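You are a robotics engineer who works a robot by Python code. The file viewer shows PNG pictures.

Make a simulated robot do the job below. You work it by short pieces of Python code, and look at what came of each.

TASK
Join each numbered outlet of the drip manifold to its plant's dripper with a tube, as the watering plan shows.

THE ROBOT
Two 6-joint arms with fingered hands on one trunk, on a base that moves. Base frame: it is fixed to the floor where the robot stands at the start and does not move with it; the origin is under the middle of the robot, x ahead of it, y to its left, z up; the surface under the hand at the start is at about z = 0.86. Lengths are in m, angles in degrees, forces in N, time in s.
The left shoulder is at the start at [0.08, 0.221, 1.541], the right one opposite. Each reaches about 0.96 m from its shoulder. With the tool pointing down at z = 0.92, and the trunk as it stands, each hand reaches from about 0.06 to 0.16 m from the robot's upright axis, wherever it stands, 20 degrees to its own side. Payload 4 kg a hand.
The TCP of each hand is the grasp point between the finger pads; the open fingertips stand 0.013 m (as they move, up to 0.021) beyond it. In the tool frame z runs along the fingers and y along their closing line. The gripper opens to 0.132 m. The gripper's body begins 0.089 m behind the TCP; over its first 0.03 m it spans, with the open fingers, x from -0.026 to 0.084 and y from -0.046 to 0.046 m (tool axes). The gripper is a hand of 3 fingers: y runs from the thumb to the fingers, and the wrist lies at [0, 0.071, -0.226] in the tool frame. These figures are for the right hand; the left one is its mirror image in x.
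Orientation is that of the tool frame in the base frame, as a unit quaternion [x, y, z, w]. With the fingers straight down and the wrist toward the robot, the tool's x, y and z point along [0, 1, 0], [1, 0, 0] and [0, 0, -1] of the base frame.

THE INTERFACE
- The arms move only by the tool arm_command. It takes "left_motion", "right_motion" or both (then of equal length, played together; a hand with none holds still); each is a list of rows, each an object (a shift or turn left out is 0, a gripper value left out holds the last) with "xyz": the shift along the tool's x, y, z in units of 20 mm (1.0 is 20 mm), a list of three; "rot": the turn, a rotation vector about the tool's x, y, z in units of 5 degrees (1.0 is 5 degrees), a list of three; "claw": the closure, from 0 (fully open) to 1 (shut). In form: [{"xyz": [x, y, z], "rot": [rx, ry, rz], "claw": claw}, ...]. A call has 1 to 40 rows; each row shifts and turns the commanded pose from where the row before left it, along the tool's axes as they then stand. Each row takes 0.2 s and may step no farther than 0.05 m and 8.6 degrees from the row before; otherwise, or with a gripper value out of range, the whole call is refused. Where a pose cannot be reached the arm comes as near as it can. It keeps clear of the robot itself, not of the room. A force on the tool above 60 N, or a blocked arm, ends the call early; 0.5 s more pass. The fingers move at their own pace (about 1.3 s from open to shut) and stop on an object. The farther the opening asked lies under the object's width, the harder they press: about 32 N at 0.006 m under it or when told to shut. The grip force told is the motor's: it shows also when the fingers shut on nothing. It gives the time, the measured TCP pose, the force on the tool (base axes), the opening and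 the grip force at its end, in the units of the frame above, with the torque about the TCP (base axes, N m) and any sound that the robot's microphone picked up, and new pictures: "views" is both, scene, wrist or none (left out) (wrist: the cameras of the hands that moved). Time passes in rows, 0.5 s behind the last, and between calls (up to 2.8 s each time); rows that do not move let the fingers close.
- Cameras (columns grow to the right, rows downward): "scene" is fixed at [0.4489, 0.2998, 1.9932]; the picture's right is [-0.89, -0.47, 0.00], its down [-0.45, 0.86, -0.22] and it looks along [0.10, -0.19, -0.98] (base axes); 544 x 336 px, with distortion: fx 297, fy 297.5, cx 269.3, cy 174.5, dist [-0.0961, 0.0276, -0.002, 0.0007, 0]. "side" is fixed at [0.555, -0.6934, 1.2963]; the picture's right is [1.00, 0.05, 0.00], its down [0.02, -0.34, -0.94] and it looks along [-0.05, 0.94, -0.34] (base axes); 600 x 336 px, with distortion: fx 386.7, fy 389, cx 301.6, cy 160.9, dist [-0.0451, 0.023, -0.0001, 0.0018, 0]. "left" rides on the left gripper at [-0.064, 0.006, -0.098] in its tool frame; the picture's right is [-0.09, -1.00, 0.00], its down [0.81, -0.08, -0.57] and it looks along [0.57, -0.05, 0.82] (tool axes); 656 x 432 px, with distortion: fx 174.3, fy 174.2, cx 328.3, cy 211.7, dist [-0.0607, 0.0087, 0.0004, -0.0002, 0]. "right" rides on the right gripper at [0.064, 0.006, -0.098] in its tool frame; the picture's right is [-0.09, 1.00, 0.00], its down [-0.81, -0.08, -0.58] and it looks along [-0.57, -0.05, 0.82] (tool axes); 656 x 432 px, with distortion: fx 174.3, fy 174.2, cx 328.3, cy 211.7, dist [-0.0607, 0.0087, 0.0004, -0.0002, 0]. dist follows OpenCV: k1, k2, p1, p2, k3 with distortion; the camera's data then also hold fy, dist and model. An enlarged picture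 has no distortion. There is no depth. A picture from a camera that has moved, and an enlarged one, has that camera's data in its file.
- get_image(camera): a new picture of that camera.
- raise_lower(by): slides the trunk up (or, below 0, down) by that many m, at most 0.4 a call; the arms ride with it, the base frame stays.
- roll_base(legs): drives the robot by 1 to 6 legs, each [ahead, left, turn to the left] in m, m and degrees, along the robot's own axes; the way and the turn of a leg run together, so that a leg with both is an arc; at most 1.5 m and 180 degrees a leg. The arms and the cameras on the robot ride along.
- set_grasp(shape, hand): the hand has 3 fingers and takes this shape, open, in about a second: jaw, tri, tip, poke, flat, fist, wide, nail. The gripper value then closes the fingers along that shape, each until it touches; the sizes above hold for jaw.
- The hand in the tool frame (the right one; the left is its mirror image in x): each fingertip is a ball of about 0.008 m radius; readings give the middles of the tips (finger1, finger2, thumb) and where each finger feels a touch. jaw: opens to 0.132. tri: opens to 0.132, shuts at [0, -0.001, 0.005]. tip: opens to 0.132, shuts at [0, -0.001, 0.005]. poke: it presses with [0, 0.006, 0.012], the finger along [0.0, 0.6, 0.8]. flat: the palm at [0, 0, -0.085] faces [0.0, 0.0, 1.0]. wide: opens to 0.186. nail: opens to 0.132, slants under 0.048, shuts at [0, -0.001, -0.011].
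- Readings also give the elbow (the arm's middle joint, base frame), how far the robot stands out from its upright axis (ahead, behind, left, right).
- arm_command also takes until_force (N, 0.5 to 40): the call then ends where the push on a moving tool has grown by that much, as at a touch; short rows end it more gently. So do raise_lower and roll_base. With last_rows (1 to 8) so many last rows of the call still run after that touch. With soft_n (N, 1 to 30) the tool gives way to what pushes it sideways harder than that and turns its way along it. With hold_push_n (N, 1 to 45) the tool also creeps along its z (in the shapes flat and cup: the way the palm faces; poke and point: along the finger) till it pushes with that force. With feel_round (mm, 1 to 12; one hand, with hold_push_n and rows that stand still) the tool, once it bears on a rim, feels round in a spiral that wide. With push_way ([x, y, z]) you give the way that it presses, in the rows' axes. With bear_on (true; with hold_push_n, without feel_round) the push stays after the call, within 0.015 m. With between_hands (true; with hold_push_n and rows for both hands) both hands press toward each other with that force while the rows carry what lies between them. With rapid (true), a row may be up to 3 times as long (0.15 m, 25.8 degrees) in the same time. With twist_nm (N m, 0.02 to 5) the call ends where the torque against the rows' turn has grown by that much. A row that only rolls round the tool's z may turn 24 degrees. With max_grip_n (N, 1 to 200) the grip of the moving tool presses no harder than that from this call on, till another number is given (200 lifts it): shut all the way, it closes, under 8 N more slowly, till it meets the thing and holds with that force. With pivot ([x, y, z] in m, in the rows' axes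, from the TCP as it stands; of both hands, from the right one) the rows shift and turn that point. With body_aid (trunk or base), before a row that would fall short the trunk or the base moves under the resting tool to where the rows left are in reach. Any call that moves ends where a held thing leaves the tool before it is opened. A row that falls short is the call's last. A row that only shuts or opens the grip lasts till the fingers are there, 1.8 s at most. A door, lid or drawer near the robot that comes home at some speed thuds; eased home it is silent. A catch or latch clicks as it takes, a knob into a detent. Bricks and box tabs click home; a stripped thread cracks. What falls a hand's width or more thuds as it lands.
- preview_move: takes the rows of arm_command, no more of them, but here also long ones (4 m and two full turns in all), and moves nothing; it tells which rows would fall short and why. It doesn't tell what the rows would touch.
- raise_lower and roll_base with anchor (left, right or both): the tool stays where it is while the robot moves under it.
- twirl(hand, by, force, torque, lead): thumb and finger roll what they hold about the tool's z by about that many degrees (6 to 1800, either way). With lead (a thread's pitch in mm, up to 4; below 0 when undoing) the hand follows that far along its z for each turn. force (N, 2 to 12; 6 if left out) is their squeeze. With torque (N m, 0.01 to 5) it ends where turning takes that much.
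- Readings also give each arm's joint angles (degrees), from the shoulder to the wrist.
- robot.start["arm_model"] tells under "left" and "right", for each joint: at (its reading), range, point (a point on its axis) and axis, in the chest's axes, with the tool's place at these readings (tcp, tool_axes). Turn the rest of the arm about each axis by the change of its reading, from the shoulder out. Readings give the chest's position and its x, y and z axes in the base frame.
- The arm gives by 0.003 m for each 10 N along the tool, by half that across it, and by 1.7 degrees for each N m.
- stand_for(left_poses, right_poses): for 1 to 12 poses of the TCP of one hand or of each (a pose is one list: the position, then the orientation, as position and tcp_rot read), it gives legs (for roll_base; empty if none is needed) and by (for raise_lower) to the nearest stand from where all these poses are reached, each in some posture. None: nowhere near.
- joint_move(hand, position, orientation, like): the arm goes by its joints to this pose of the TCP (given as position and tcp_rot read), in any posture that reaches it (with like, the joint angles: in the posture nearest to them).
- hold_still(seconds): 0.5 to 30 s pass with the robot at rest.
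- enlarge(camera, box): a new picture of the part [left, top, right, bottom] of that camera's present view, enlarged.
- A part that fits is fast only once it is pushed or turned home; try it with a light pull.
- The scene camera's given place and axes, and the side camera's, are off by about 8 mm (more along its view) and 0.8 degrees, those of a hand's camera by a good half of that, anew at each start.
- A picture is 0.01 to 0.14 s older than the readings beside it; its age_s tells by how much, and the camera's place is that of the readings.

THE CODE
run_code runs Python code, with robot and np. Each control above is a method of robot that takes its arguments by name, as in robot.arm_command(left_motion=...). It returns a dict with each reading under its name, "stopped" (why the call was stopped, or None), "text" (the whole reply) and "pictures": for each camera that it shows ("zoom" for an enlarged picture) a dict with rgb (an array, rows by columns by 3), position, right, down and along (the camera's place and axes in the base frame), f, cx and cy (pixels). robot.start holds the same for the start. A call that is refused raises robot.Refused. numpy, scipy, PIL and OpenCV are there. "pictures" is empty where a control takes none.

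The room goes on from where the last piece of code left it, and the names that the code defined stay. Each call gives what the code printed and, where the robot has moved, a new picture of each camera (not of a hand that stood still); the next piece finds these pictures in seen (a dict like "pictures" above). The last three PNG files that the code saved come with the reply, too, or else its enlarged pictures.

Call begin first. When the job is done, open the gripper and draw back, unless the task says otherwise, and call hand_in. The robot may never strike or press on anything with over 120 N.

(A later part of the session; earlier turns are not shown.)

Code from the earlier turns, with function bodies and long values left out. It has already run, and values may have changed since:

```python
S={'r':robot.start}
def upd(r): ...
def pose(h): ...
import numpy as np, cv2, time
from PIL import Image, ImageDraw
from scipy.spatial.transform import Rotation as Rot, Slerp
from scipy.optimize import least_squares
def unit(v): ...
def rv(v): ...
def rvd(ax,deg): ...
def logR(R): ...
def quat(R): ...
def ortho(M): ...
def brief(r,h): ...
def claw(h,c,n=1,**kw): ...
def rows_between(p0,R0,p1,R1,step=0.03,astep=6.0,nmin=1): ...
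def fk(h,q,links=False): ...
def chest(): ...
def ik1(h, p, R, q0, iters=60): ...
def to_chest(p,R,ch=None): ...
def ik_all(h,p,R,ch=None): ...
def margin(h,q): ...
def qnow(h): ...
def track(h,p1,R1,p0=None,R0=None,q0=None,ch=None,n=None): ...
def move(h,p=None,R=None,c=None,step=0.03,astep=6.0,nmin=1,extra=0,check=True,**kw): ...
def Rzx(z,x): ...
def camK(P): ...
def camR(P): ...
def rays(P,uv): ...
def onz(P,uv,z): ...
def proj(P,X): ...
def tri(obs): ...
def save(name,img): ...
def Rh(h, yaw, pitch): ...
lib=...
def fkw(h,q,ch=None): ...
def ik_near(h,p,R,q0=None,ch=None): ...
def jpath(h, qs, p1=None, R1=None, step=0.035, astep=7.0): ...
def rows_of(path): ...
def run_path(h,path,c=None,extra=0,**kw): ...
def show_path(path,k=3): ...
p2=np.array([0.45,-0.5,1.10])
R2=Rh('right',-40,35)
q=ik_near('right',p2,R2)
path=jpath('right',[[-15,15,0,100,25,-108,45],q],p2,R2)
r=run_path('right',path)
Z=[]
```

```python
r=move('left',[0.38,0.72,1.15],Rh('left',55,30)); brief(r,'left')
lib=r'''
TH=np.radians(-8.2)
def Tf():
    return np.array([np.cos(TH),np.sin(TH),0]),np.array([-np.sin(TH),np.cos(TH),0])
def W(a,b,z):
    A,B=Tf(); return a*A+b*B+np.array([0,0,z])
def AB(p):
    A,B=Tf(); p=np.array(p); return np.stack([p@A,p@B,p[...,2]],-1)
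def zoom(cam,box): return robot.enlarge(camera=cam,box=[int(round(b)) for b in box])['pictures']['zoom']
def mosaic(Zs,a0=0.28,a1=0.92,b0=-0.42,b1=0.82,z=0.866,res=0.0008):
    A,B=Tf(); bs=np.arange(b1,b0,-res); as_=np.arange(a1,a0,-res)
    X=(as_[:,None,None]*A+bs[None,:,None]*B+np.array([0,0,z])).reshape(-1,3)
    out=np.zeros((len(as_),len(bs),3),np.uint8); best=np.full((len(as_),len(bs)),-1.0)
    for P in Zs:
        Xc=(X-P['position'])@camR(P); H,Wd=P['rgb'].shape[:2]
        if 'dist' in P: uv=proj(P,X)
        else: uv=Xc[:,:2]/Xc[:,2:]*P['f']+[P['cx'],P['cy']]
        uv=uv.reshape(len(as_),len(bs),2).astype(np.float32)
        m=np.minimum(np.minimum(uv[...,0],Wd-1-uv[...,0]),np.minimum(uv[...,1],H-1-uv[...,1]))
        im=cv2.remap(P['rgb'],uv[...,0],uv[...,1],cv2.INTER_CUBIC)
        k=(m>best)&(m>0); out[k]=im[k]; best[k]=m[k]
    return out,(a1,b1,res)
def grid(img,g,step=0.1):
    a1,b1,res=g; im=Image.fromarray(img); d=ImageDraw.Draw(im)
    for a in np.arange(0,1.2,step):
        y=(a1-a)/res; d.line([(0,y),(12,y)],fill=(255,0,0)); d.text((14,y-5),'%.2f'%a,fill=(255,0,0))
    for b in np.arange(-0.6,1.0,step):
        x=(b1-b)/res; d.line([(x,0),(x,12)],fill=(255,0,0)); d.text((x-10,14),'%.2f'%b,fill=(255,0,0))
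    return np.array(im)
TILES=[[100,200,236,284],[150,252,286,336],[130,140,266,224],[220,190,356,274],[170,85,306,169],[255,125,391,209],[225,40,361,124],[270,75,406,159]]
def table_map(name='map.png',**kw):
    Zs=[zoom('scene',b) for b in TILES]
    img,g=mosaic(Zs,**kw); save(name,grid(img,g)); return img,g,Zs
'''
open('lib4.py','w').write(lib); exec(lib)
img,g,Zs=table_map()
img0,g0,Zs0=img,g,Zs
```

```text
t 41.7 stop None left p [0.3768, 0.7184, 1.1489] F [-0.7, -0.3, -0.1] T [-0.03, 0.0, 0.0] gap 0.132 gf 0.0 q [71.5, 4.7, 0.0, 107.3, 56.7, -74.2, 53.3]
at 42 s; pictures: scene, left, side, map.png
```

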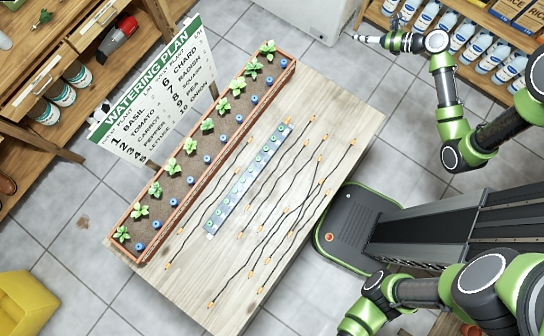

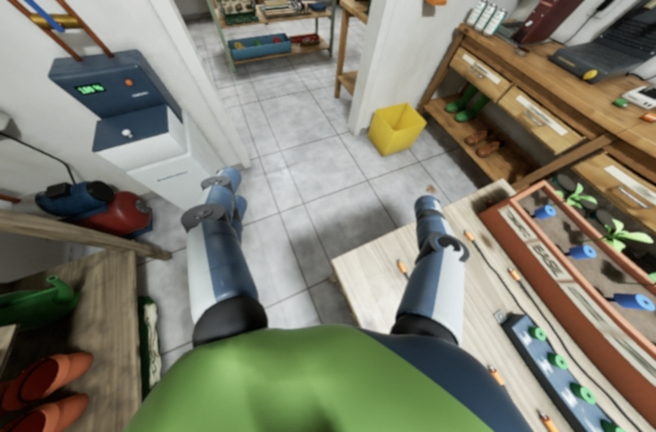

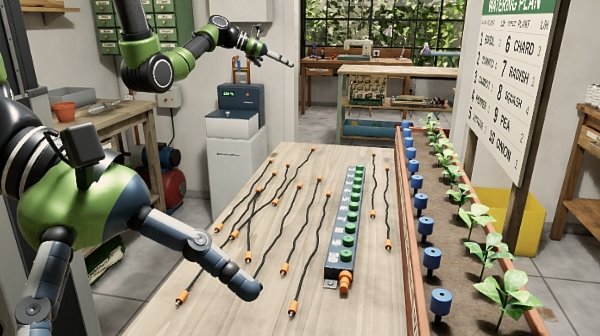

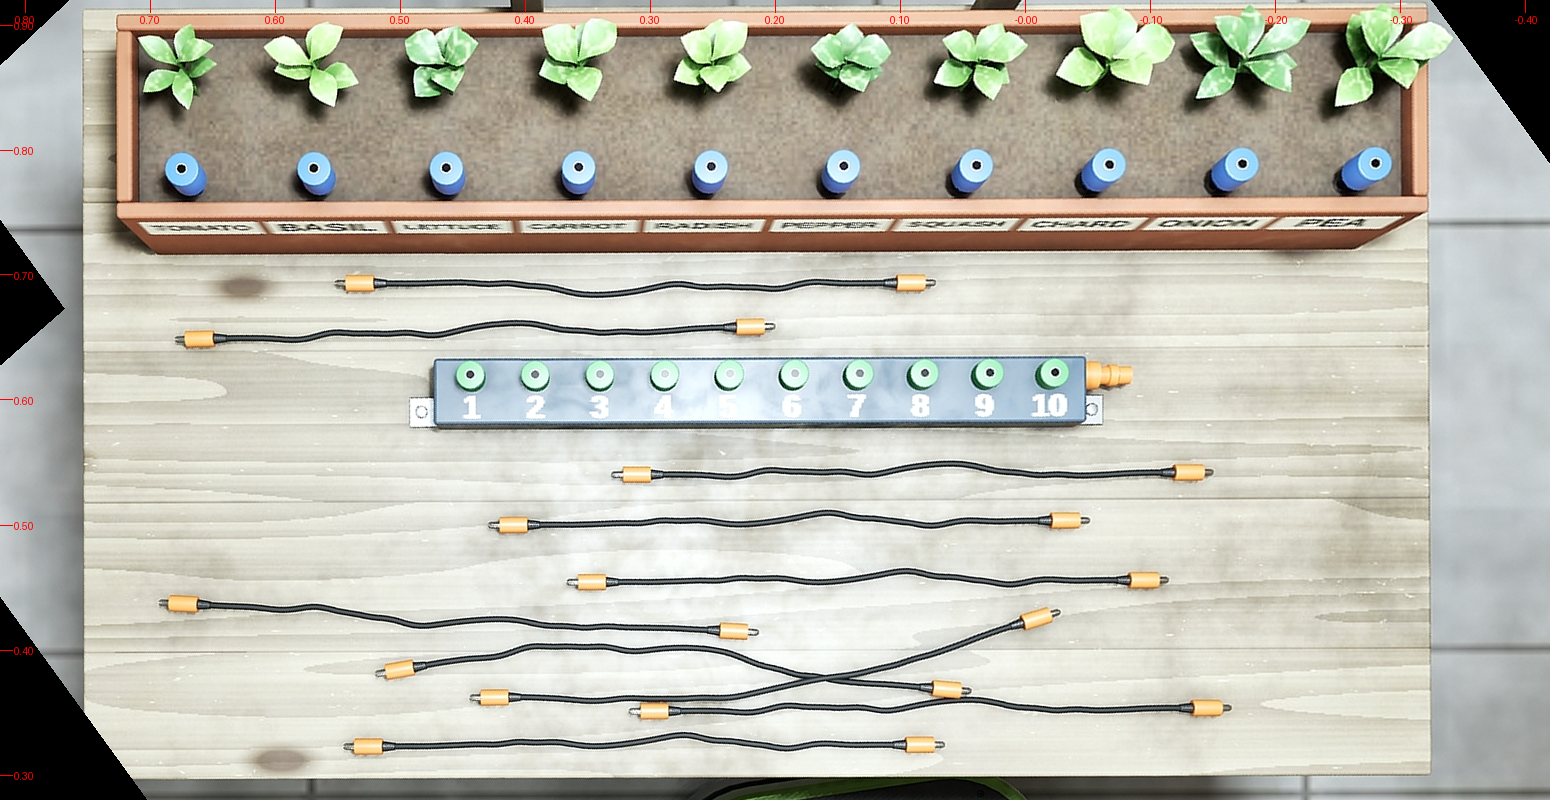

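```python
z=zoom('side',[160,0,310,90])
pl,Rl=pose('left'); wc=pl+Rl@np.array([0,0.0707,-0.2256])
print(wc,proj(z,wc),proj(z,pl),z['f'],(wc-z['position'])@z['along'])
p2=W(0.55,0.0,1.02);R2=Rh('right',-8,35)
print(track('right',p2,R2))
r=move('right',p2,R2); brief(r,'right')
z2=zoom('side',[130,60,400,220])
pl,Rl=pose('right'); wc=pl+Rl@np.array([0,0.0707,-0.2256])
print(wc,proj(z2,wc),proj(z2,pl),z2['f'],(wc-z2['position'])@z2['along'])
```

```text
[0.2073 0.5994 1.2629] [[228.1248 117.6223]] [[438.6305 236.5407]] 1403.3 1.2414787343867302
(array([-19.7402, -13.624 ,   0.    , 106.6739,  29.6972, -34.0137,  80.8611]), np.float64(8.382718845367419e-06), np.float64(24.36773184570339), np.float64(5.795185658456159))
t 44.2 stop None right p [0.488, -0.3258, 1.0657] F [-1.0, 1.0, 0.7] T [-0.01, 0.0, -0.05] gap 0.1321 gf 0.0 q [22.6, -23.8, 0.0, 122.2, 48.4, -53.3, 59.2]
[ 0.2911 -0.3073  1.1953] [[-97.1165 128.3764]] [[287.7865 377.44  ]] 797.9 0.4096808234174622
at 44 s; pictures: scene, right, side, 057_zoom.png, 059_zoom.png
```

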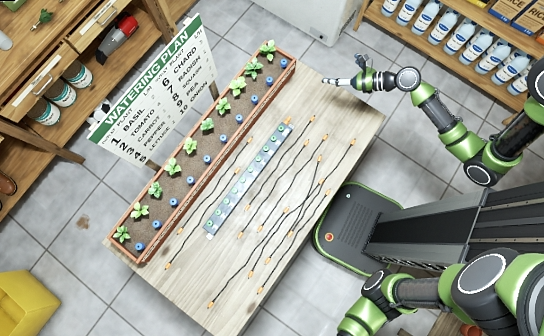

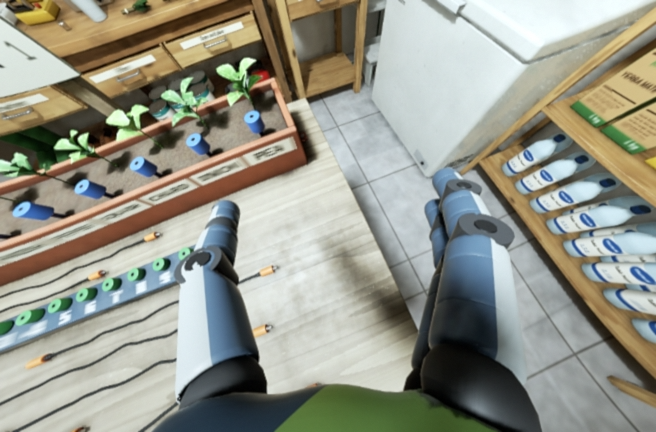

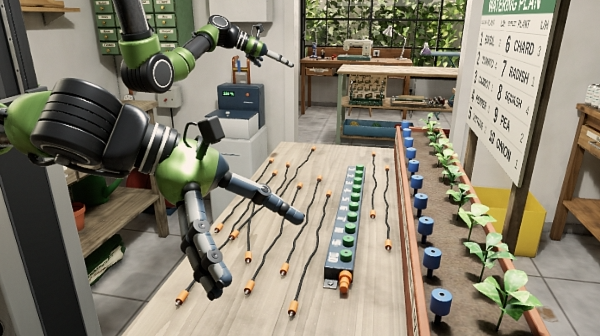

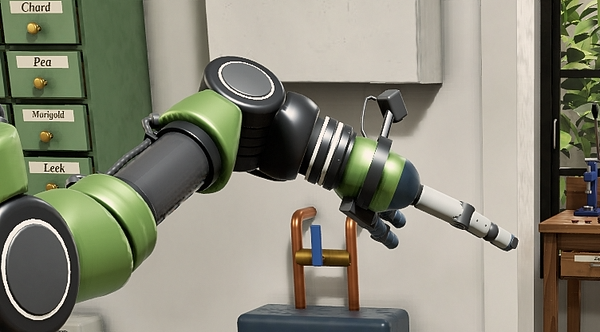

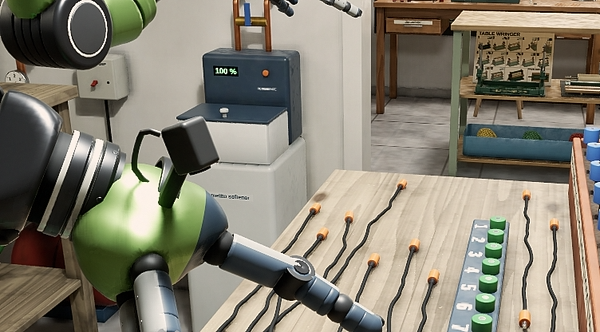

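```python
print(r['text'])
p0,R0=pose('right')
print(robot.preview_move(right_motion=rows_between(p0,R0,p2,R2))['text'])
```

```text
time: 44.2
left_position: [0.3768, 0.7187, 1.1489]
left_tcp_rot: [-0.4, 0.769, 0.231, 0.441]
left_force: [0.3, -0.1, 0.2]
left_wrist_torque: [0.02, 0.0, -0.01]
left_finger_gap: 0.132
left_finger_force: 0.1
left_shape: jaw
left_fingertips: [[-0.0123, 0.0742, 0.0054], [0.012, 0.0737, 0.0052], [-0.0008, -0.0746, 0.0044]]
left_joint angles: [71.4, 4.7, 0.0, 107.4, 56.6, -74.1, 53.5]
left_elbow: [0.1017, 0.286, 1.1717]
right_position: [0.488, -0.3258, 1.0657]
right_tcp_rot: [0.864, -0.204, 0.449, 0.104]
right_force: [-1.0, 1.0, 0.7]
right_wrist_torque: [-0.01, 0.0, -0.05]
right_finger_gap: 0.1321
right_finger_force: 0.0
right_shape: jaw
right_fingertips: [[0.0115, 0.0747, 0.0054], [-0.012, 0.0741, 0.0064], [0.0001, -0.0748, 0.0038]]
right_joint angles: [22.6, -23.8, 0.0, 122.2, 48.4, -53.3, 59.2]
right_elbow: [-0.0283, -0.1744, 1.1836]
right hand out of reach, approached as far as the arm can: row 7 (row 7: the arm would meet the robot's body; short by 0.02 m and 2.0 degrees)
right joints allow a turn about the tool's z of: [0.0, -290.0]
trunk travel left (down, up): [-0.794, 0.046]
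robot x, y, heading: [0.0015, 0.003, 0.1]
stands out: [0.539, 0.29, 0.784, 0.411]
chest position: [0.0007, 0.0012, 1.5413]
chest axes: [[1.0, 0.0, -0.0009], [0.0, 1.0, -0.0008], [0.0009, 0.0008, 1.0]]
right hand would fall short: row 1, 2, 3, 4, 5, 6 (row 1: the arm would meet the robot's body; short by 0.025 m and 2.0 degrees; another posture of the arm reaches the last pose; with body_aid the robot looks for a place from which the rows are in reach)
right fingertips at the last pose, as now bent (base frame): [[0.546, -0.152, 1.026], [0.532, -0.151, 1.006], [0.558, -0.004, 1.017]]
at 44 s; pictures: scene, side
```

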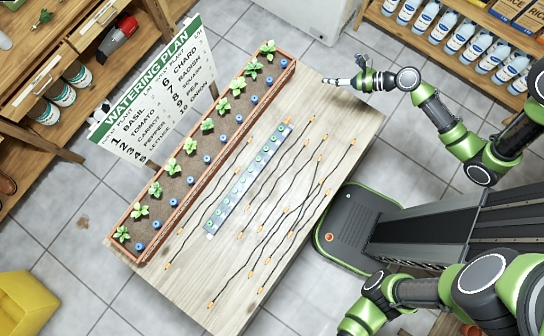

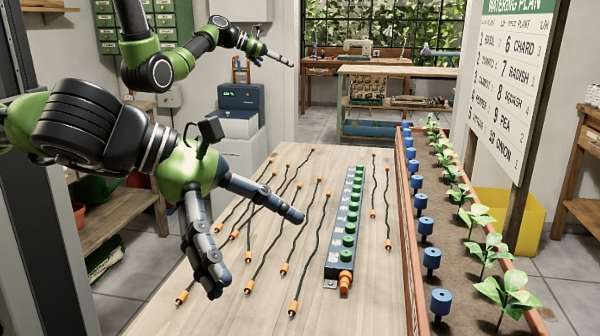

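```python
lib=r'''
class Short(Exception): pass
def shortinfo(r):
    return [l for l in r['text'].split('\n') if 'out of reach' in l or 'fall short' in l]
def run_rows(h,rows,check=True,**kw):
    if check:
        t=robot.preview_move(**{h+'_motion':rows[:40]})['text']
        if 'every row is in reach' not in t: raise Short(t)
    for i in range(0,len(rows),40):
        r=upd(robot.arm_command(**{h+'_motion':rows[i:i+40]},**kw))
        s=shortinfo(r)
        if s: raise Short(str(s))
        if r['stopped']:
            if 'until_force' not in kw: raise Short('STOPPED '+str(r['stopped']))
            break
    return r
def run_path(h,path,c=None,extra=0,check=True,**kw):
    rows=rows_of(path)
    if c is not None:
        for x in rows: x['claw']=float(c)
    return run_rows(h,rows+[{'xyz':[0,0,0]}]*extra,check,**kw)
def move(h,p=None,R=None,c=None,step=0.03,astep=6.0,nmin=1,extra=0,check=True,**kw):
    p0,R0=pose(h); p=p0 if p is None else np.array(p,float); R=R0 if R is None else R
    rows=rows_between(p0,R0,p,R,step,astep,nmin)
    if c is not None:
        for x in rows: x['claw']=float(c)
    return run_rows(h,rows+[{'xyz':[0,0,0]}]*extra,check,**kw)
def shot(h):
    P=robot.get_image(camera=h)['pictures'][h]; return P
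'''
open('lib5.py','w').write(lib); exec(lib)
r=move('right',[0.60,-0.28,1.07],Rh('right',-10,45)); brief(r,'right')
r=move('right',W(0.60,0.06,1.0),Rh('right',-8,45)); brief(r,'right')
P=shot('right'); p,R=pose('right')
print((P['position']-p)@R, R.T@camR(P))
r2=robot.get_image(camera='right'); print(r2.keys())
```

```text
t 45.8 stop None right p [0.6004, -0.2809, 1.0701] F [0.5, -0.1, 0.0] T [0.05, 0.0, -0.03] gap 0.1321 gf 0.1 q [16.0, -2.1, 0.0, 109.4, 46.4, -72.9, 67.2]
t 48.1 stop None right p [0.6022, -0.0243, 0.9994] F [0.5, -0.7, -0.5] T [0.02, -0.01, 0.02] gap 0.1321 gf 0.0 q [-22.6, 0.0, 0.0, 95.1, 24.9, -42.2, 92.9]
[ 0.0636  0.0061 -0.0979] [[-0.093  -0.8144 -0.5728]
 [ 0.9957 -0.077  -0.0521]
 [-0.0017 -0.5751  0.8181]]
dict_keys(['stopped', 'text', 'taken', 'pictures'])
at 48 s; pictures: scene, right, side
```

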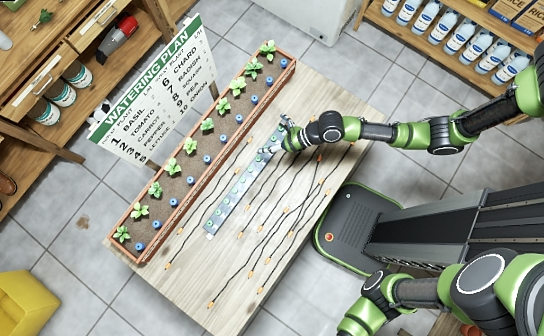

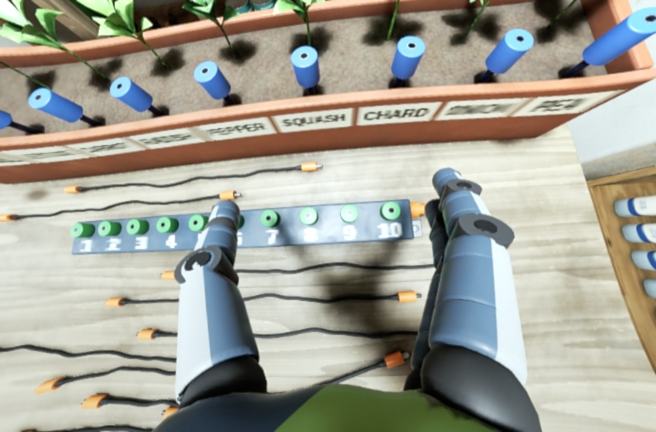

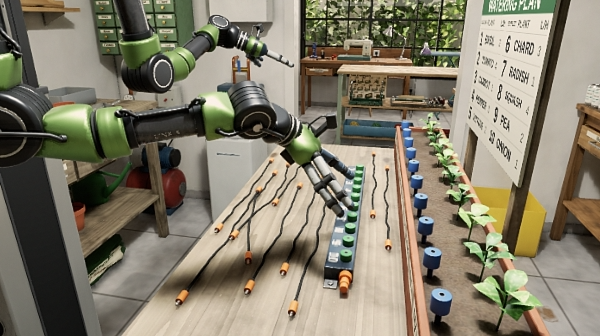

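```python
lib=r'''
def zoom_at(cam,P,X,half=55):
    u,v=proj(P,X)[0]; H,Wd=P['rgb'].shape[:2]; hw=half; hh=half*H/Wd
    u=np.clip(u,hw,Wd-hw); v=np.clip(v,hh,H-hh)
    return zoom(cam,[u-hw,v-hh,u+hw,v+hh])
def patch(P,X,e1,e2,h1,h2,res):
    s1=np.arange(-h1,h1+1e-9,res); s2=np.arange(-h2,h2+1e-9,res)
    G=np.array(X)+s1[None,:,None]*np.array(e1)+s2[:,None,None]*np.array(e2)
    if 'dist' in P: uv=proj(P,G.reshape(-1,3))
    else:
        Xc=(G.reshape(-1,3)-P['position'])@camR(P); uv=Xc[:,:2]/Xc[:,2:]*P['f']+[P['cx'],P['cy']]
    uv=uv.reshape(len(s2),len(s1),2).astype(np.float32)
    return cv2.remap(P['rgb'],uv[...,0],uv[...,1],cv2.INTER_CUBIC),G
def find_socket(P,X,kind,half=0.022,res=0.0002):
    A,B=Tf(); im,G=patch(P,X,-B,-A,half,half,res); f=cv2.GaussianBlur(im.astype(np.float32),(0,0),0.8)
    if kind=='o': c=f[...,1]-0.5*(f[...,0]+f[...,2])
    else: c=f[...,2]-f[...,0]
    def ring(r0,r1):
        n=int(0.0095/res); y,x=np.mgrid[-n:n+1,-n:n+1]; rr=np.hypot(x,y)*res
        k=((rr>=r0)&(rr<r1)).astype(np.float32); return k/k.sum()
    sc=cv2.filter2D(c,-1,ring(0.0046,0.0085)-ring(0.0,0.0038),borderType=cv2.BORDER_REPLICATE)
    i,j=np.unravel_index(np.argmax(sc),sc.shape); best=sc[i,j]
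    # refine on the outer edge of the grey ring
    ci,cj=float(i),float(j); rad=0; rms=9
    for it in range(3):
        pts=[]
        rs=np.arange(0.0028,0.0062,res/2)/res
        for th in np.arange(0,2*np.pi,np.pi/24):
            xs=(cj+rs*np.cos(th)).astype(np.float32); ys=(ci+rs*np.sin(th)).astype(np.float32)
            pr=cv2.remap(c,xs[None],ys[None],cv2.INTER_LINEAR)[0]; gr=np.gradient(pr); k=np.argmax(gr)
            w=np.clip(gr-0.5*gr[k],0,None); w[np.abs(np.arange(len(w))-k)>5]=0
            if w.sum()>0:
                rr=(w*rs).sum()/w.sum(); pts.append((cj+rr*np.cos(th),ci+rr*np.sin(th)))
        if len(pts)<10: break
        pts=np.array(pts); s=least_squares(lambda x:np.hypot(pts[:,0]-x[0],pts[:,1]-x[1])-x[2],[cj,ci,0.004/res],loss='soft_l1',f_scale=0.5)
        cj,ci,rad=s.x; rms=np.median(np.abs(s.fun))*res*1000
    Xf=np.array(X)+(cj*res-half)*(-B)+(ci*res-half)*(-A)
    vis=im.copy(); cv2.circle(vis,(int(round(cj)),int(round(ci))),int(round(abs(rad))),(255,0,0),1)
    return Xf,best,rad*res,rms,vis
def tile(ims,n=6):
    h=max(i.shape[0] for i in ims); w=max(i.shape[1] for i in ims); rows=(len(ims)+n-1)//n
    out=np.zeros((rows*h,min(n,len(ims))*w,3),np.uint8)
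    for k,i in enumerate(ims): out[k//n*h:k//n*h+i.shape[0],k%n*w:k%n*w+i.shape[1]]=i
    return out
'''
open('lib6.py','w').write(lib); exec(lib)
print(AB(onz(P,[(391,210),(349,212),(309,215),(269,218)],0.90)))
print(AB(onz(P,[(644,21),(520,39),(411,46),(305,55),(206,71),(120,87),(41,98)],0.985)))
Ps=seen['scene']
print(AB(tri([(P,(411,46)),(Ps,(254,98))])),AB(tri([(P,(391,210)),(Ps,(280,127))])))
zoom('right',[280,180,390,252]);zoom('right',[260,20,370,92]);z=zoom('right',[350,260,460,332])
```

```text
[[ 0.6097 -0.0099  0.9   ]
 [ 0.6107  0.0417  0.9   ]
 [ 0.6104  0.0917  0.9   ]
 [ 0.61    0.1434  0.9   ]]
[[ 0.749  -0.225   0.985 ]
 [ 0.7497 -0.1267  0.985 ]
 [ 0.7496 -0.0239  0.985 ]
 [ 0.7509  0.0759  0.985 ]
 [ 0.7493  0.1767  0.985 ]
 [ 0.7487  0.2773  0.985 ]
 [ 0.7489  0.3752  0.985 ]]
[ 0.748  -0.0219  0.986 ] [0.579  0.0535 1.1013]
at 48 s; pictures: 070_zoom.png, 071_zoom.png, 072_zoom.png
```

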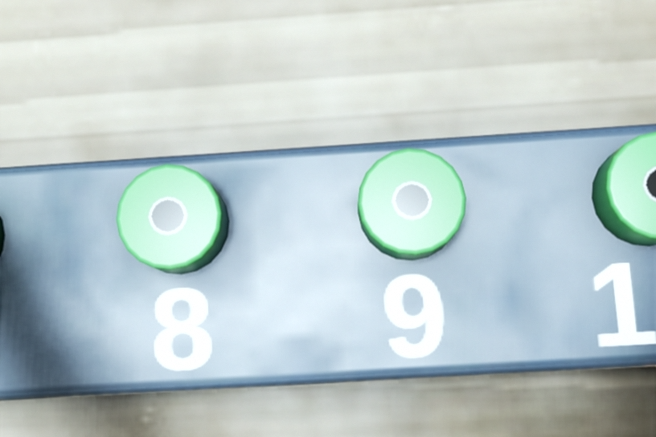

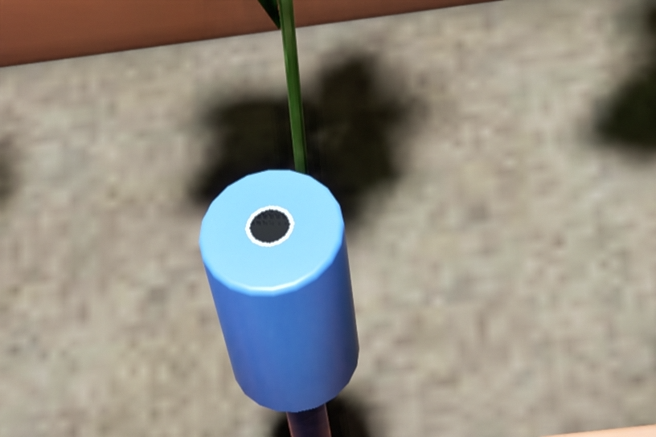

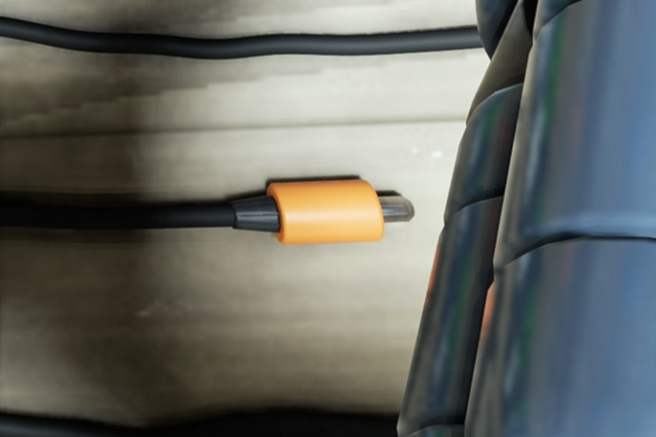

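```python
SOCK={}
for n in range(1,11):
    SOCK['o%d'%n]=W(0.610,-0.0099+0.0511*(10-n),0.90)
    SOCK['d%d'%n]=W(0.749,-0.2245+0.1*(10-n),0.985)
lib=r'''
CAL={'left':np.zeros(6),'right':np.zeros(6),'scene':np.zeros(6),'side':np.zeros(6)}
def fix(P,cam,x=None):
    x=CAL[cam] if x is None else x
    R=camR(P); Q=dict(P); R2=R@rv(x[3:6]); Q['position']=np.array(P['position'])+R@x[:3]
    Q['right'],Q['down'],Q['along']=R2.T; return Q
def sight(h,maxd=0.33,names=None,P=None):
    P=shot(h) if P is None else P; Pf=fix(P,h); out=[]; vis=[]
    for k,X in SOCK.items():
        if names and k not in names: continue
        d=X-Pf['position']; dist=np.linalg.norm(d)
        if dist>maxd or -d[2]/dist<0.45 or (d@Pf['along'])/dist<0.5: continue
        u,v=proj(Pf,X)[0]
        if not(30<u<626 and 20<v<320): continue
        Zp=zoom_at(h,Pf,X); Zf=fix(Zp,h)
        Xf,sc,rad,rms,im=find_socket(Zf,X,k[0],half=0.016)
        ok=sc>15 and 0.003<rad<0.005 and rms<0.15
        im=im.copy(); cv2.putText(im,'%s %s'%(k,'ok' if ok else 'NO'),(2,12),0,0.45,(255,0,0),1); vis.append(im)
        if ok: out.append(dict(h=h,k=k,uv=proj(Zf,Xf)[0],P={a:b for a,b in Zp.items() if a!='rgb'},X=Xf,rad=rad,rms=rms,t=S['r']['time']))
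    return out,vis
'''
open('lib7.py','w').write(lib); exec(lib)
OBS=[];VIS=[]
t0=time.time()
o,v=sight('right');OBS+=o;VIS+=v
for a,b,z,yaw,pit in [(0.62,0.08,0.98,-8,15),(0.66,0.05,1.05,20,30),(0.62,0.06,1.0,45,45)]:
    try:
        r=move('right',W(a,b,z),Rh('right',yaw,pit),extra=1); brief(r,'right')
    except Short as e: print(e); continue
    o,v=sight('right');OBS+=o;VIS+=v
print(time.time()-t0)
save('v.png',tile(VIS,9))
for o in OBS: print(o['k'],AB(o['X']),round(o['rad']*1000,2),round(o['rms'],3))
```

```text
right hand would fall short: row 5 (row 5: the arm can't take that pose from this posture; short by 0.005 m and 4.0 degrees; another posture of the arm reaches the last pose; with body_aid the robot looks for a place from which the rows are in reach)
right fingertips at the last pose, as now bent (base frame): [[0.622, -0.084, 0.991], [0.616, -0.083, 0.968], [0.638, 0.064, 0.98]]
t 50.1 stop None right p [0.6583, -0.0462, 1.0519] F [0.5, -0.3, -0.4] T [-0.02, -0.03, 0.0] gap 0.1321 gf 0.0 q [-5.7, 5.5, 0.0, 89.8, 61.5, -63.1, 38.8]
t 51.6 stop None right p [0.6214, -0.0276, 0.9981] F [0.1, -0.2, -0.6] T [-0.02, -0.01, -0.02] gap 0.1321 gf 0.0 q [-3.5, 15.3, 0.0, 75.8, 57.5, -91.9, 32.6]
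40.976221323013306
o4 [0.6107 0.2984 0.9   ] 4.05 0.026
o5 [0.6105 0.2472 0.9   ] 4.04 0.022
d6 [0.7502 0.1782 0.985 ] 4.26 0.026
o7 [0.61   0.1444 0.9   ] 4.06 0.017
d7 [0.7502 0.0771 0.985 ] 4.27 0.025
o8 [0.6098 0.0929 0.9   ] 4.19 0.025
d8 [ 0.7502 -0.0246  0.985 ] 4.32 0.021
d9 [ 0.7502 -0.1268  0.985 ] 4.33 0.043
o10 [ 0.6094 -0.0102  0.9   ] 4.08 0.022
o6 [0.6093 0.1975 0.9   ] 3.98 0.031
d6 [0.7447 0.1785 0.985 ] 4.17 0.038
o7 [0.6091 0.1463 0.9   ] 4.03 0.031
d7 [0.7438 0.0793 0.985 ] 4.19 0.024
o8 [0.6089 0.095  0.9   ] 4.04 0.021
d8 [ 0.743  -0.0192  0.985 ] 4.17 0.019
o9 [0.6088 0.0439 0.9   ] 4.12 0.024
d9 [ 0.7423 -0.1171  0.985 ] 4.11 0.025
o10 [ 0.6085 -0.0071  0.9   ] 4.05 0.023
o5 [0.6099 0.2514 0.9   ] 4.1 0.038
o6 [0.6098 0.1991 0.9   ] 4.09 0.031
d6 [0.7488 0.181  0.985 ] 4.31 0.038
o7 [0.6096 0.1471 0.9   ] 4.06 0.025
d7 [0.7475 0.0793 0.985 ] 4.26 0.025
o8 [0.6095 0.0954 0.9   ] 4.12 0.023
d8 [ 0.7462 -0.0208  0.985 ] 4.19 0.023
o9 [0.6094 0.044  0.9   ] 4.24 0.029
o10 [ 0.6093 -0.0072  0.9   ] 4.04 0.019
at 52 s; pictures: scene, right, side, v.png
```

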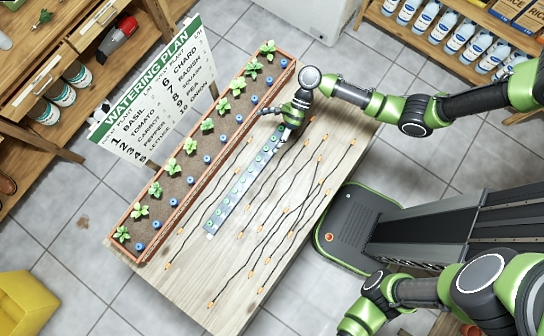

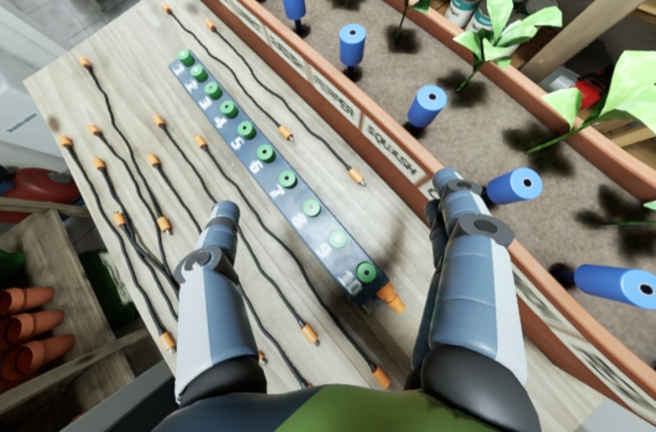

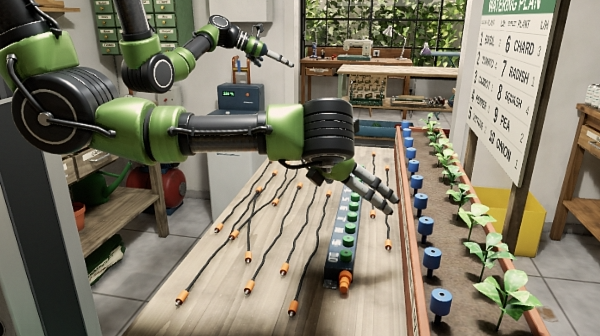

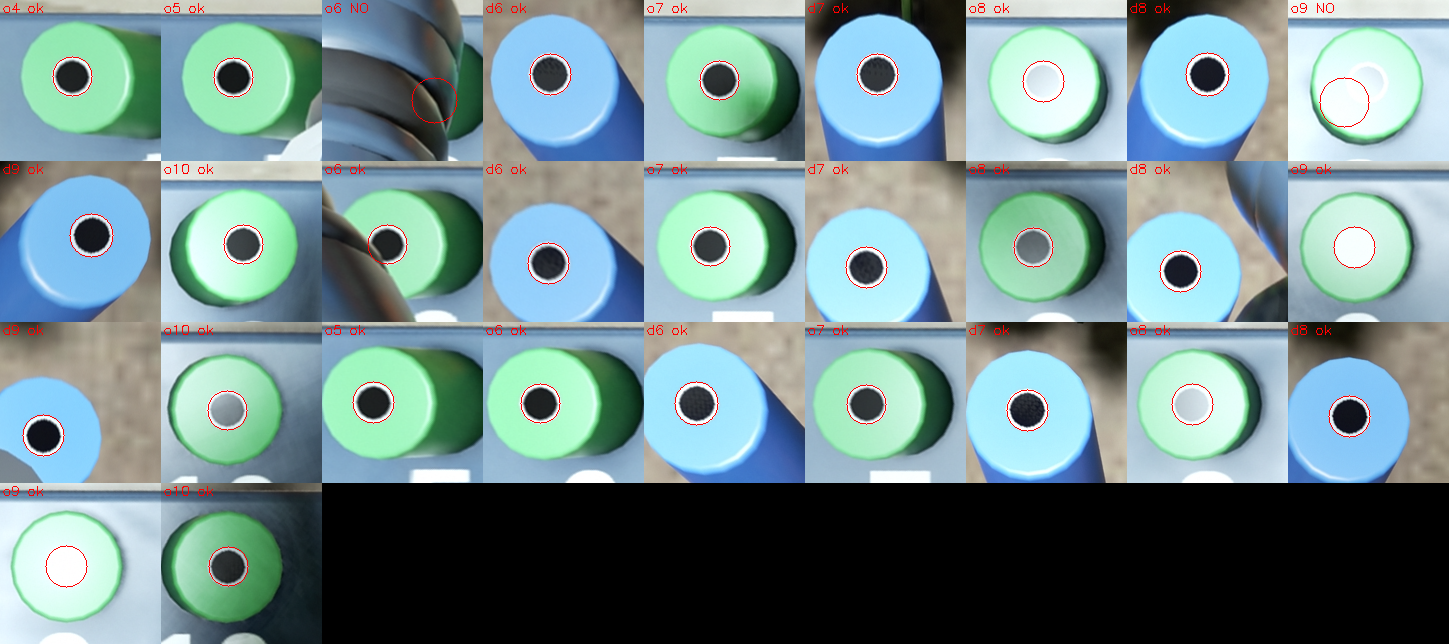

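```python
VIS=[]
for a,b,z,yaw,pit in [(0.58,0.10,0.96,75,70),(0.55,0.15,0.96,0,80),(0.56,0.15,0.97,-55,70),(0.62,0.15,1.0,-20,50),(0.66,0.17,1.04,10,30),(0.68,0.15,1.04,15,8)]:
    try:
        r=move('right',W(a,b,z),Rh('right',yaw,pit),extra=1); brief(r,'right')
    except Short as e: print(e); continue
    o,v=sight('right',maxd=0.27);OBS+=o;VIS+=v
save('v.png',tile(VIS,9))
def bundle(OBS,hands=('right','left'),verbose=True):
    keys=sorted({o['k'] for o in OBS}); ts=sorted({(o['h'],o['t']) for o in OBS})
    nk=len(keys); 
    def res(x):
        cal={'right':x[:6],'left':x[6:12]}; X=x[12:12+3*nk].reshape(-1,3); D=x[12+3*nk:].reshape(-1,6); out=[]
        for o in OBS:
            Q=fix(o['P'],o['h'],cal[o['h']]+D[ts.index((o['h'],o['t']))]); d=rays(Q,o['uv'])[0]; e=X[keys.index(o['k'])]-Q['position']
            out+=list((e-d*(e@d))/0.00015)
        out+=list((D/np.array([3e-4]*3+[1.5e-3]*3)).ravel())
        out+=list(x[:12]/np.array(([0.005]*3+[0.01]*3)*2))
        out+=list((X-np.array([SOCK[k] for k in keys])).ravel()/0.02)
        return np.array(out)
    x0=np.r_[CAL['right'],CAL['left'],np.array([SOCK[k] for k in keys]).ravel(),np.zeros(6*len(ts))]
    s=least_squares(res,x0,loss='soft_l1',x_scale=1e-3,max_nfev=15); x=s.x
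    sd=np.sqrt(np.diag(np.linalg.inv(s.jac.T@s.jac)))
    X=x[12:12+3*nk].reshape(-1,3)
    if verbose:
        print('cal',x[:12]*1000,'sd',sd[:12]*1000); print('rms',np.sqrt(np.mean(s.fun[:3*len(OBS)]**2))*0.15)
        print(x[12+3*nk:].reshape(-1,6)*1000)
        for k,p,e in zip(keys,X,sd[12:12+3*nk].reshape(-1,3)): print(k,AB(p),e*1000)
    return x[:6],x[6:12],dict(zip(keys,X))
cr,cl,X=bundle(OBS)
```

```text
t 53.4 stop None right p [0.5908, 0.0173, 0.9601] F [0.5, -0.5, -0.1] T [-0.03, -0.02, -0.02] gap 0.1321 gf 0.0 q [-14.5, 33.4, 0.0, 50.4, 35.4, -110.3, 26.9]
t 56.4 stop None right p [0.5647, 0.07, 0.9597] F [-0.7, 0.5, -0.3] T [0.02, 0.0, 0.01] gap 0.1321 gf 0.0 q [-26.1, 17.8, 0.0, 76.5, 33.7, -69.6, 107.6]
right hand would fall short: row 10 (row 10: joint 6 at its end (1 is at the shoulder); short by 0.002 m and 6.0 degrees; another posture of the arm reaches the last pose; with body_aid the robot looks for a place from which the rows are in reach)
right fingertips at the last pose, as now bent (base frame): [[0.524, 0.014, 0.969], [0.51, 0.033, 0.962], [0.639, 0.11, 0.967]]
t 58.0 stop None right p [0.6366, 0.06, 1.0008] F [0.2, 0.0, -0.1] T [-0.02, 0.01, -0.06] gap 0.1321 gf 0.0 q [-33.7, 14.3, 0.0, 79.9, -1.5, -40.2, 129.3]
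t 59.7 stop None right p [0.6772, 0.073, 1.0396] F [0.3, 0.5, 0.6] T [0.04, 0.02, 0.0] gap 0.1321 gf 0.0 q [-24.4, 11.7, 0.0, 80.2, 48.6, -38.1, 56.2]
t 61.1 stop None right p [0.6944, 0.0521, 1.0403] F [0.0, -0.8, -0.3] T [0.01, 0.01, -0.01] gap 0.1321 gf 0.0 q [-19.4, 11.5, 0.0, 66.3, 97.0, -35.8, -7.6]
cal [-0.127  -3.5491  3.743  -8.3352 -3.6785 -3.6419  0.     -0.      0.      0.     -0.     -0.    ] sd [ 0.8612  0.6855  0.9309  2.5467  2.0639  2.9208  5.      5.      5.     10.     10.     10.    ]
rms 0.07957433618719287
[[ 0.3657  0.2729  0.1255 -3.0019 -3.8526 -0.2042]
 [ 1.9186  0.1064 -1.393  -1.3098  2.6403 -0.4941]
 [ 2.3738  1.52   -1.1274 -2.2014  2.2359  0.3526]
 [ 0.0696  0.7321  0.0086 -1.6941 -0.6211  0.5218]
 [-1.6182 -1.3742  0.3721  0.4091 -1.1586 -0.6366]
 [-1.6515 -0.9124  0.282   0.7606 -1.4781  0.4308]
 [-0.3992  0.1645 -0.177   1.1996 -0.5418  0.0778]
 [ 0.3203  0.0889  0.02    0.0696  0.5766 -2.2664]]
d5 [0.7454 0.2723 0.9849] [2.0922 1.5561 1.9498]
d6 [0.7431 0.1737 0.9874] [1.647  0.8433 1.4647]
d7 [0.7428 0.0776 0.9876] [1.5058 0.9372 1.4878]
d8 [ 0.744  -0.0185  0.9865] [1.3836 1.4375 1.5887]
d9 [ 0.7458 -0.1169  0.9841] [1.6073 2.4367 2.0239]
o10 [ 0.611  -0.0083  0.8981] [0.7231 1.2103 1.922 ]
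o3 [0.6106 0.348  0.9003] [ 3.3216 15.1326 12.7427]
o4 [0.6107 0.2978 0.9001] [1.2097 2.9029 3.0437]
o5 [0.6107 0.2468 0.8996] [1.0034 1.3374 2.0414]
o6 [0.6108 0.1959 0.8993] [0.8964 1.052  1.9701]
o7 [0.6108 0.145  0.8991] [0.8105 0.8766 1.9403]
o8 [0.6109 0.094  0.8988] [0.7471 0.844  1.9357]
o9 [0.611  0.0429 0.8985] [0.7146 0.9759 1.9279]
at 61 s; pictures: scene, right, side, v.png
```

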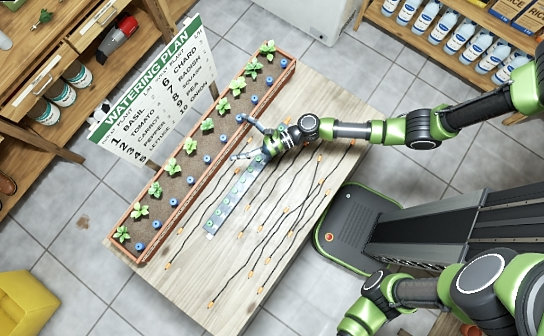

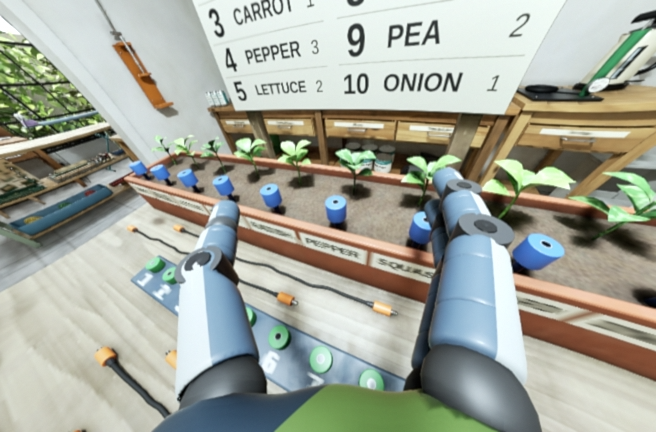

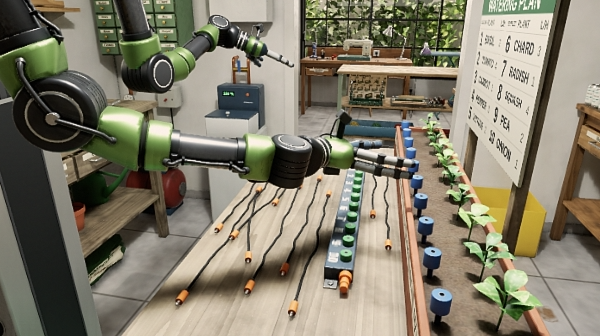

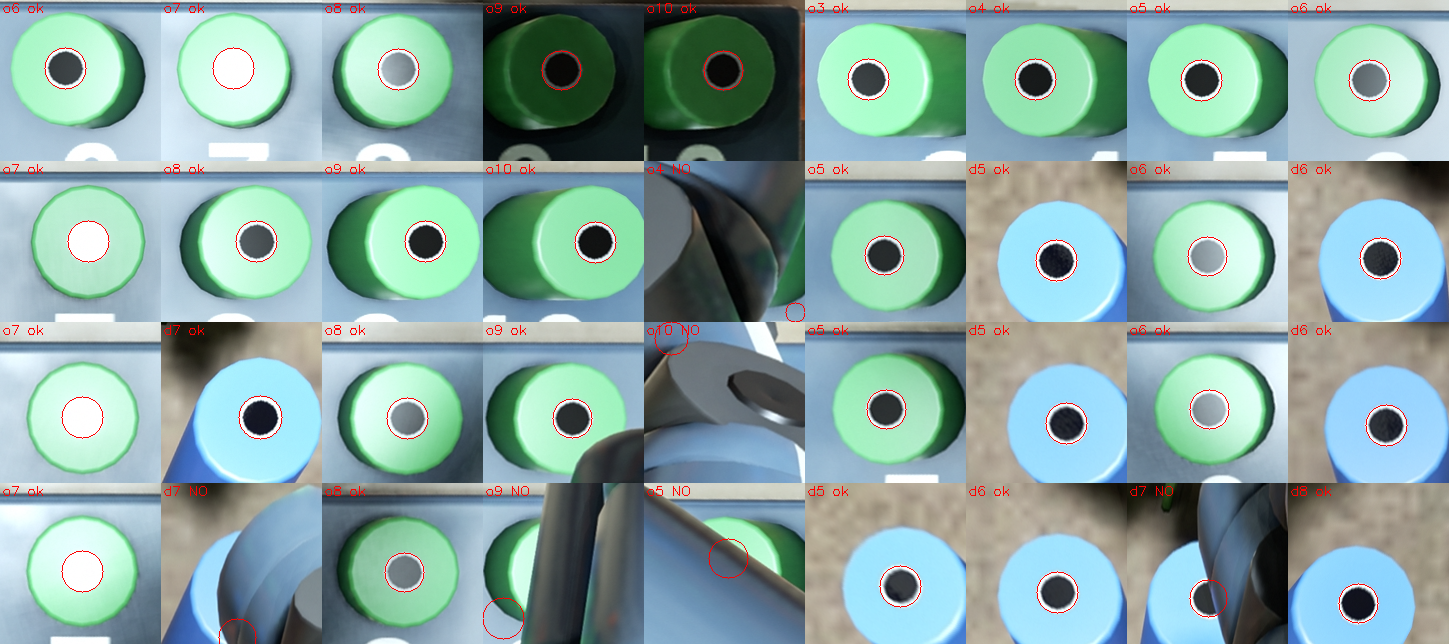

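```python
def bundle(OBS,sp=3e-4,sr=1.5e-3,verbose=True):
    keys=sorted({o['k'] for o in OBS}); ts=sorted({(o['h'],o['t']) for o in OBS}); nk=len(keys)
    Rg=np.array([camR(o['P']) for o in OBS]); pg=np.array([o['P']['position'] for o in OBS])
    dc=np.array([rays(o['P'],o['uv'])[0]@camR(o['P']) for o in OBS])
    hi=np.array([0 if o['h']=='right' else 1 for o in OBS]); ki=np.array([keys.index(o['k']) for o in OBS]); ti=np.array([ts.index((o['h'],o['t'])) for o in OBS])
    X0=np.array([SOCK[k] for k in keys])
    def res(x):
        X=x[12:12+3*nk].reshape(-1,3); D=x[12+3*nk:].reshape(-1,6); c=x[:12].reshape(2,6)[hi]+D[ti]
        d=np.einsum('nij,nj->ni',Rg,Rot.from_rotvec(c[:,3:]).apply(dc)); e=X[ki]-pg-np.einsum('nij,nj->ni',Rg,c[:,:3])
        return np.r_[((e-d*(e*d).sum(1)[:,None])/0.0001).ravel(),(D/np.array([sp]*3+[sr]*3)).ravel(),x[:12]/np.array(([0.005]*3+[0.01]*3)*2),(X-X0).ravel()/0.03]
    x0=np.r_[CAL['right'],CAL['left'],X0.ravel(),np.zeros(6*len(ts))]
    s=least_squares(res,x0,method='lm'); x=s.x
    sd=np.sqrt(np.diag(np.linalg.inv(s.jac.T@s.jac))); X=x[12:12+3*nk].reshape(-1,3)
    if verbose:
        print('cal',x[:12]*1000,'\nsd',sd[:12]*1000); print('rms',np.sqrt(np.mean(s.fun[:3*len(OBS)]**2))*0.1,'max',np.abs(s.fun[:3*len(OBS)]).max()*0.1)
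        print(x[12+3*nk:].reshape(-1,6)*1000)
        for k,p,e in zip(keys,X,sd[12:12+3*nk].reshape(-1,3)): print(k,AB(p),e*1000)
    return x[:6],x[6:12],dict(zip(keys,X))
cr,cl,X=bundle(OBS)
```

```text
cal [ -1.4812  -2.685    2.8064 -12.017   -3.9015  -6.5318   0.       0.       0.       0.       0.       0.    ] 
sd [ 0.3442  0.2562  0.4097  1.4923  1.2561  1.7175  5.      5.      5.     10.     10.     10.    ]
rms 0.024925172736589146 max 0.08341237547396588
[[-0.4887  0.455   0.1439 -1.2313 -1.6535 -1.2698]
 [ 0.2236 -0.1754  0.1524  0.2371  0.343  -0.1525]
 [ 0.5163 -0.0177 -0.4319  0.0497  2.2388  0.5681]
 [-0.3394  0.039  -0.4958 -0.3546 -0.9689 -0.1073]
 [-0.0902 -0.091   0.293  -0.2827  0.1995 -1.2045]
 [ 0.109  -0.2449  0.352   0.9743 -0.1166  0.8993]
 [ 0.1212  0.3278  0.3139 -1.0226  0.1429  1.7379]
 [-0.0572 -0.3024 -0.3175  1.3597 -0.2729 -0.618 ]]
d5 [0.7378 0.2678 0.99  ] [0.8572 0.7342 0.9254]
d6 [0.7379 0.1735 0.9904] [0.4403 0.3657 0.549 ]
d7 [0.7382 0.0796 0.9904] [0.4181 0.3411 0.5224]
d8 [ 0.7388 -0.0143  0.9901] [0.5229 0.4437 0.61  ]
d9 [ 0.7393 -0.1084  0.9899] [0.6785 0.7931 0.748 ]
o10 [ 0.6091 -0.0048  0.9038] [0.3616 0.394  0.6561]
o3 [0.6078 0.3489 0.9012] [ 4.586  22.7057 19.0773]
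o4 [0.6078 0.2952 0.904 ] [0.4981 1.3548 1.4364]
o5 [0.608  0.2448 0.9044] [0.3774 0.5046 0.7668]
o6 [0.6082 0.1949 0.9043] [0.3341 0.389  0.7082]
o7 [0.6084 0.145  0.9042] [0.3092 0.3192 0.6328]
o8 [0.6086 0.095  0.9041] [0.3058 0.302  0.6054]
o9 [0.6089 0.0451 0.9041] [0.3248 0.3284 0.6143]
at 61 s; pictures: none, as the robot has not moved
```

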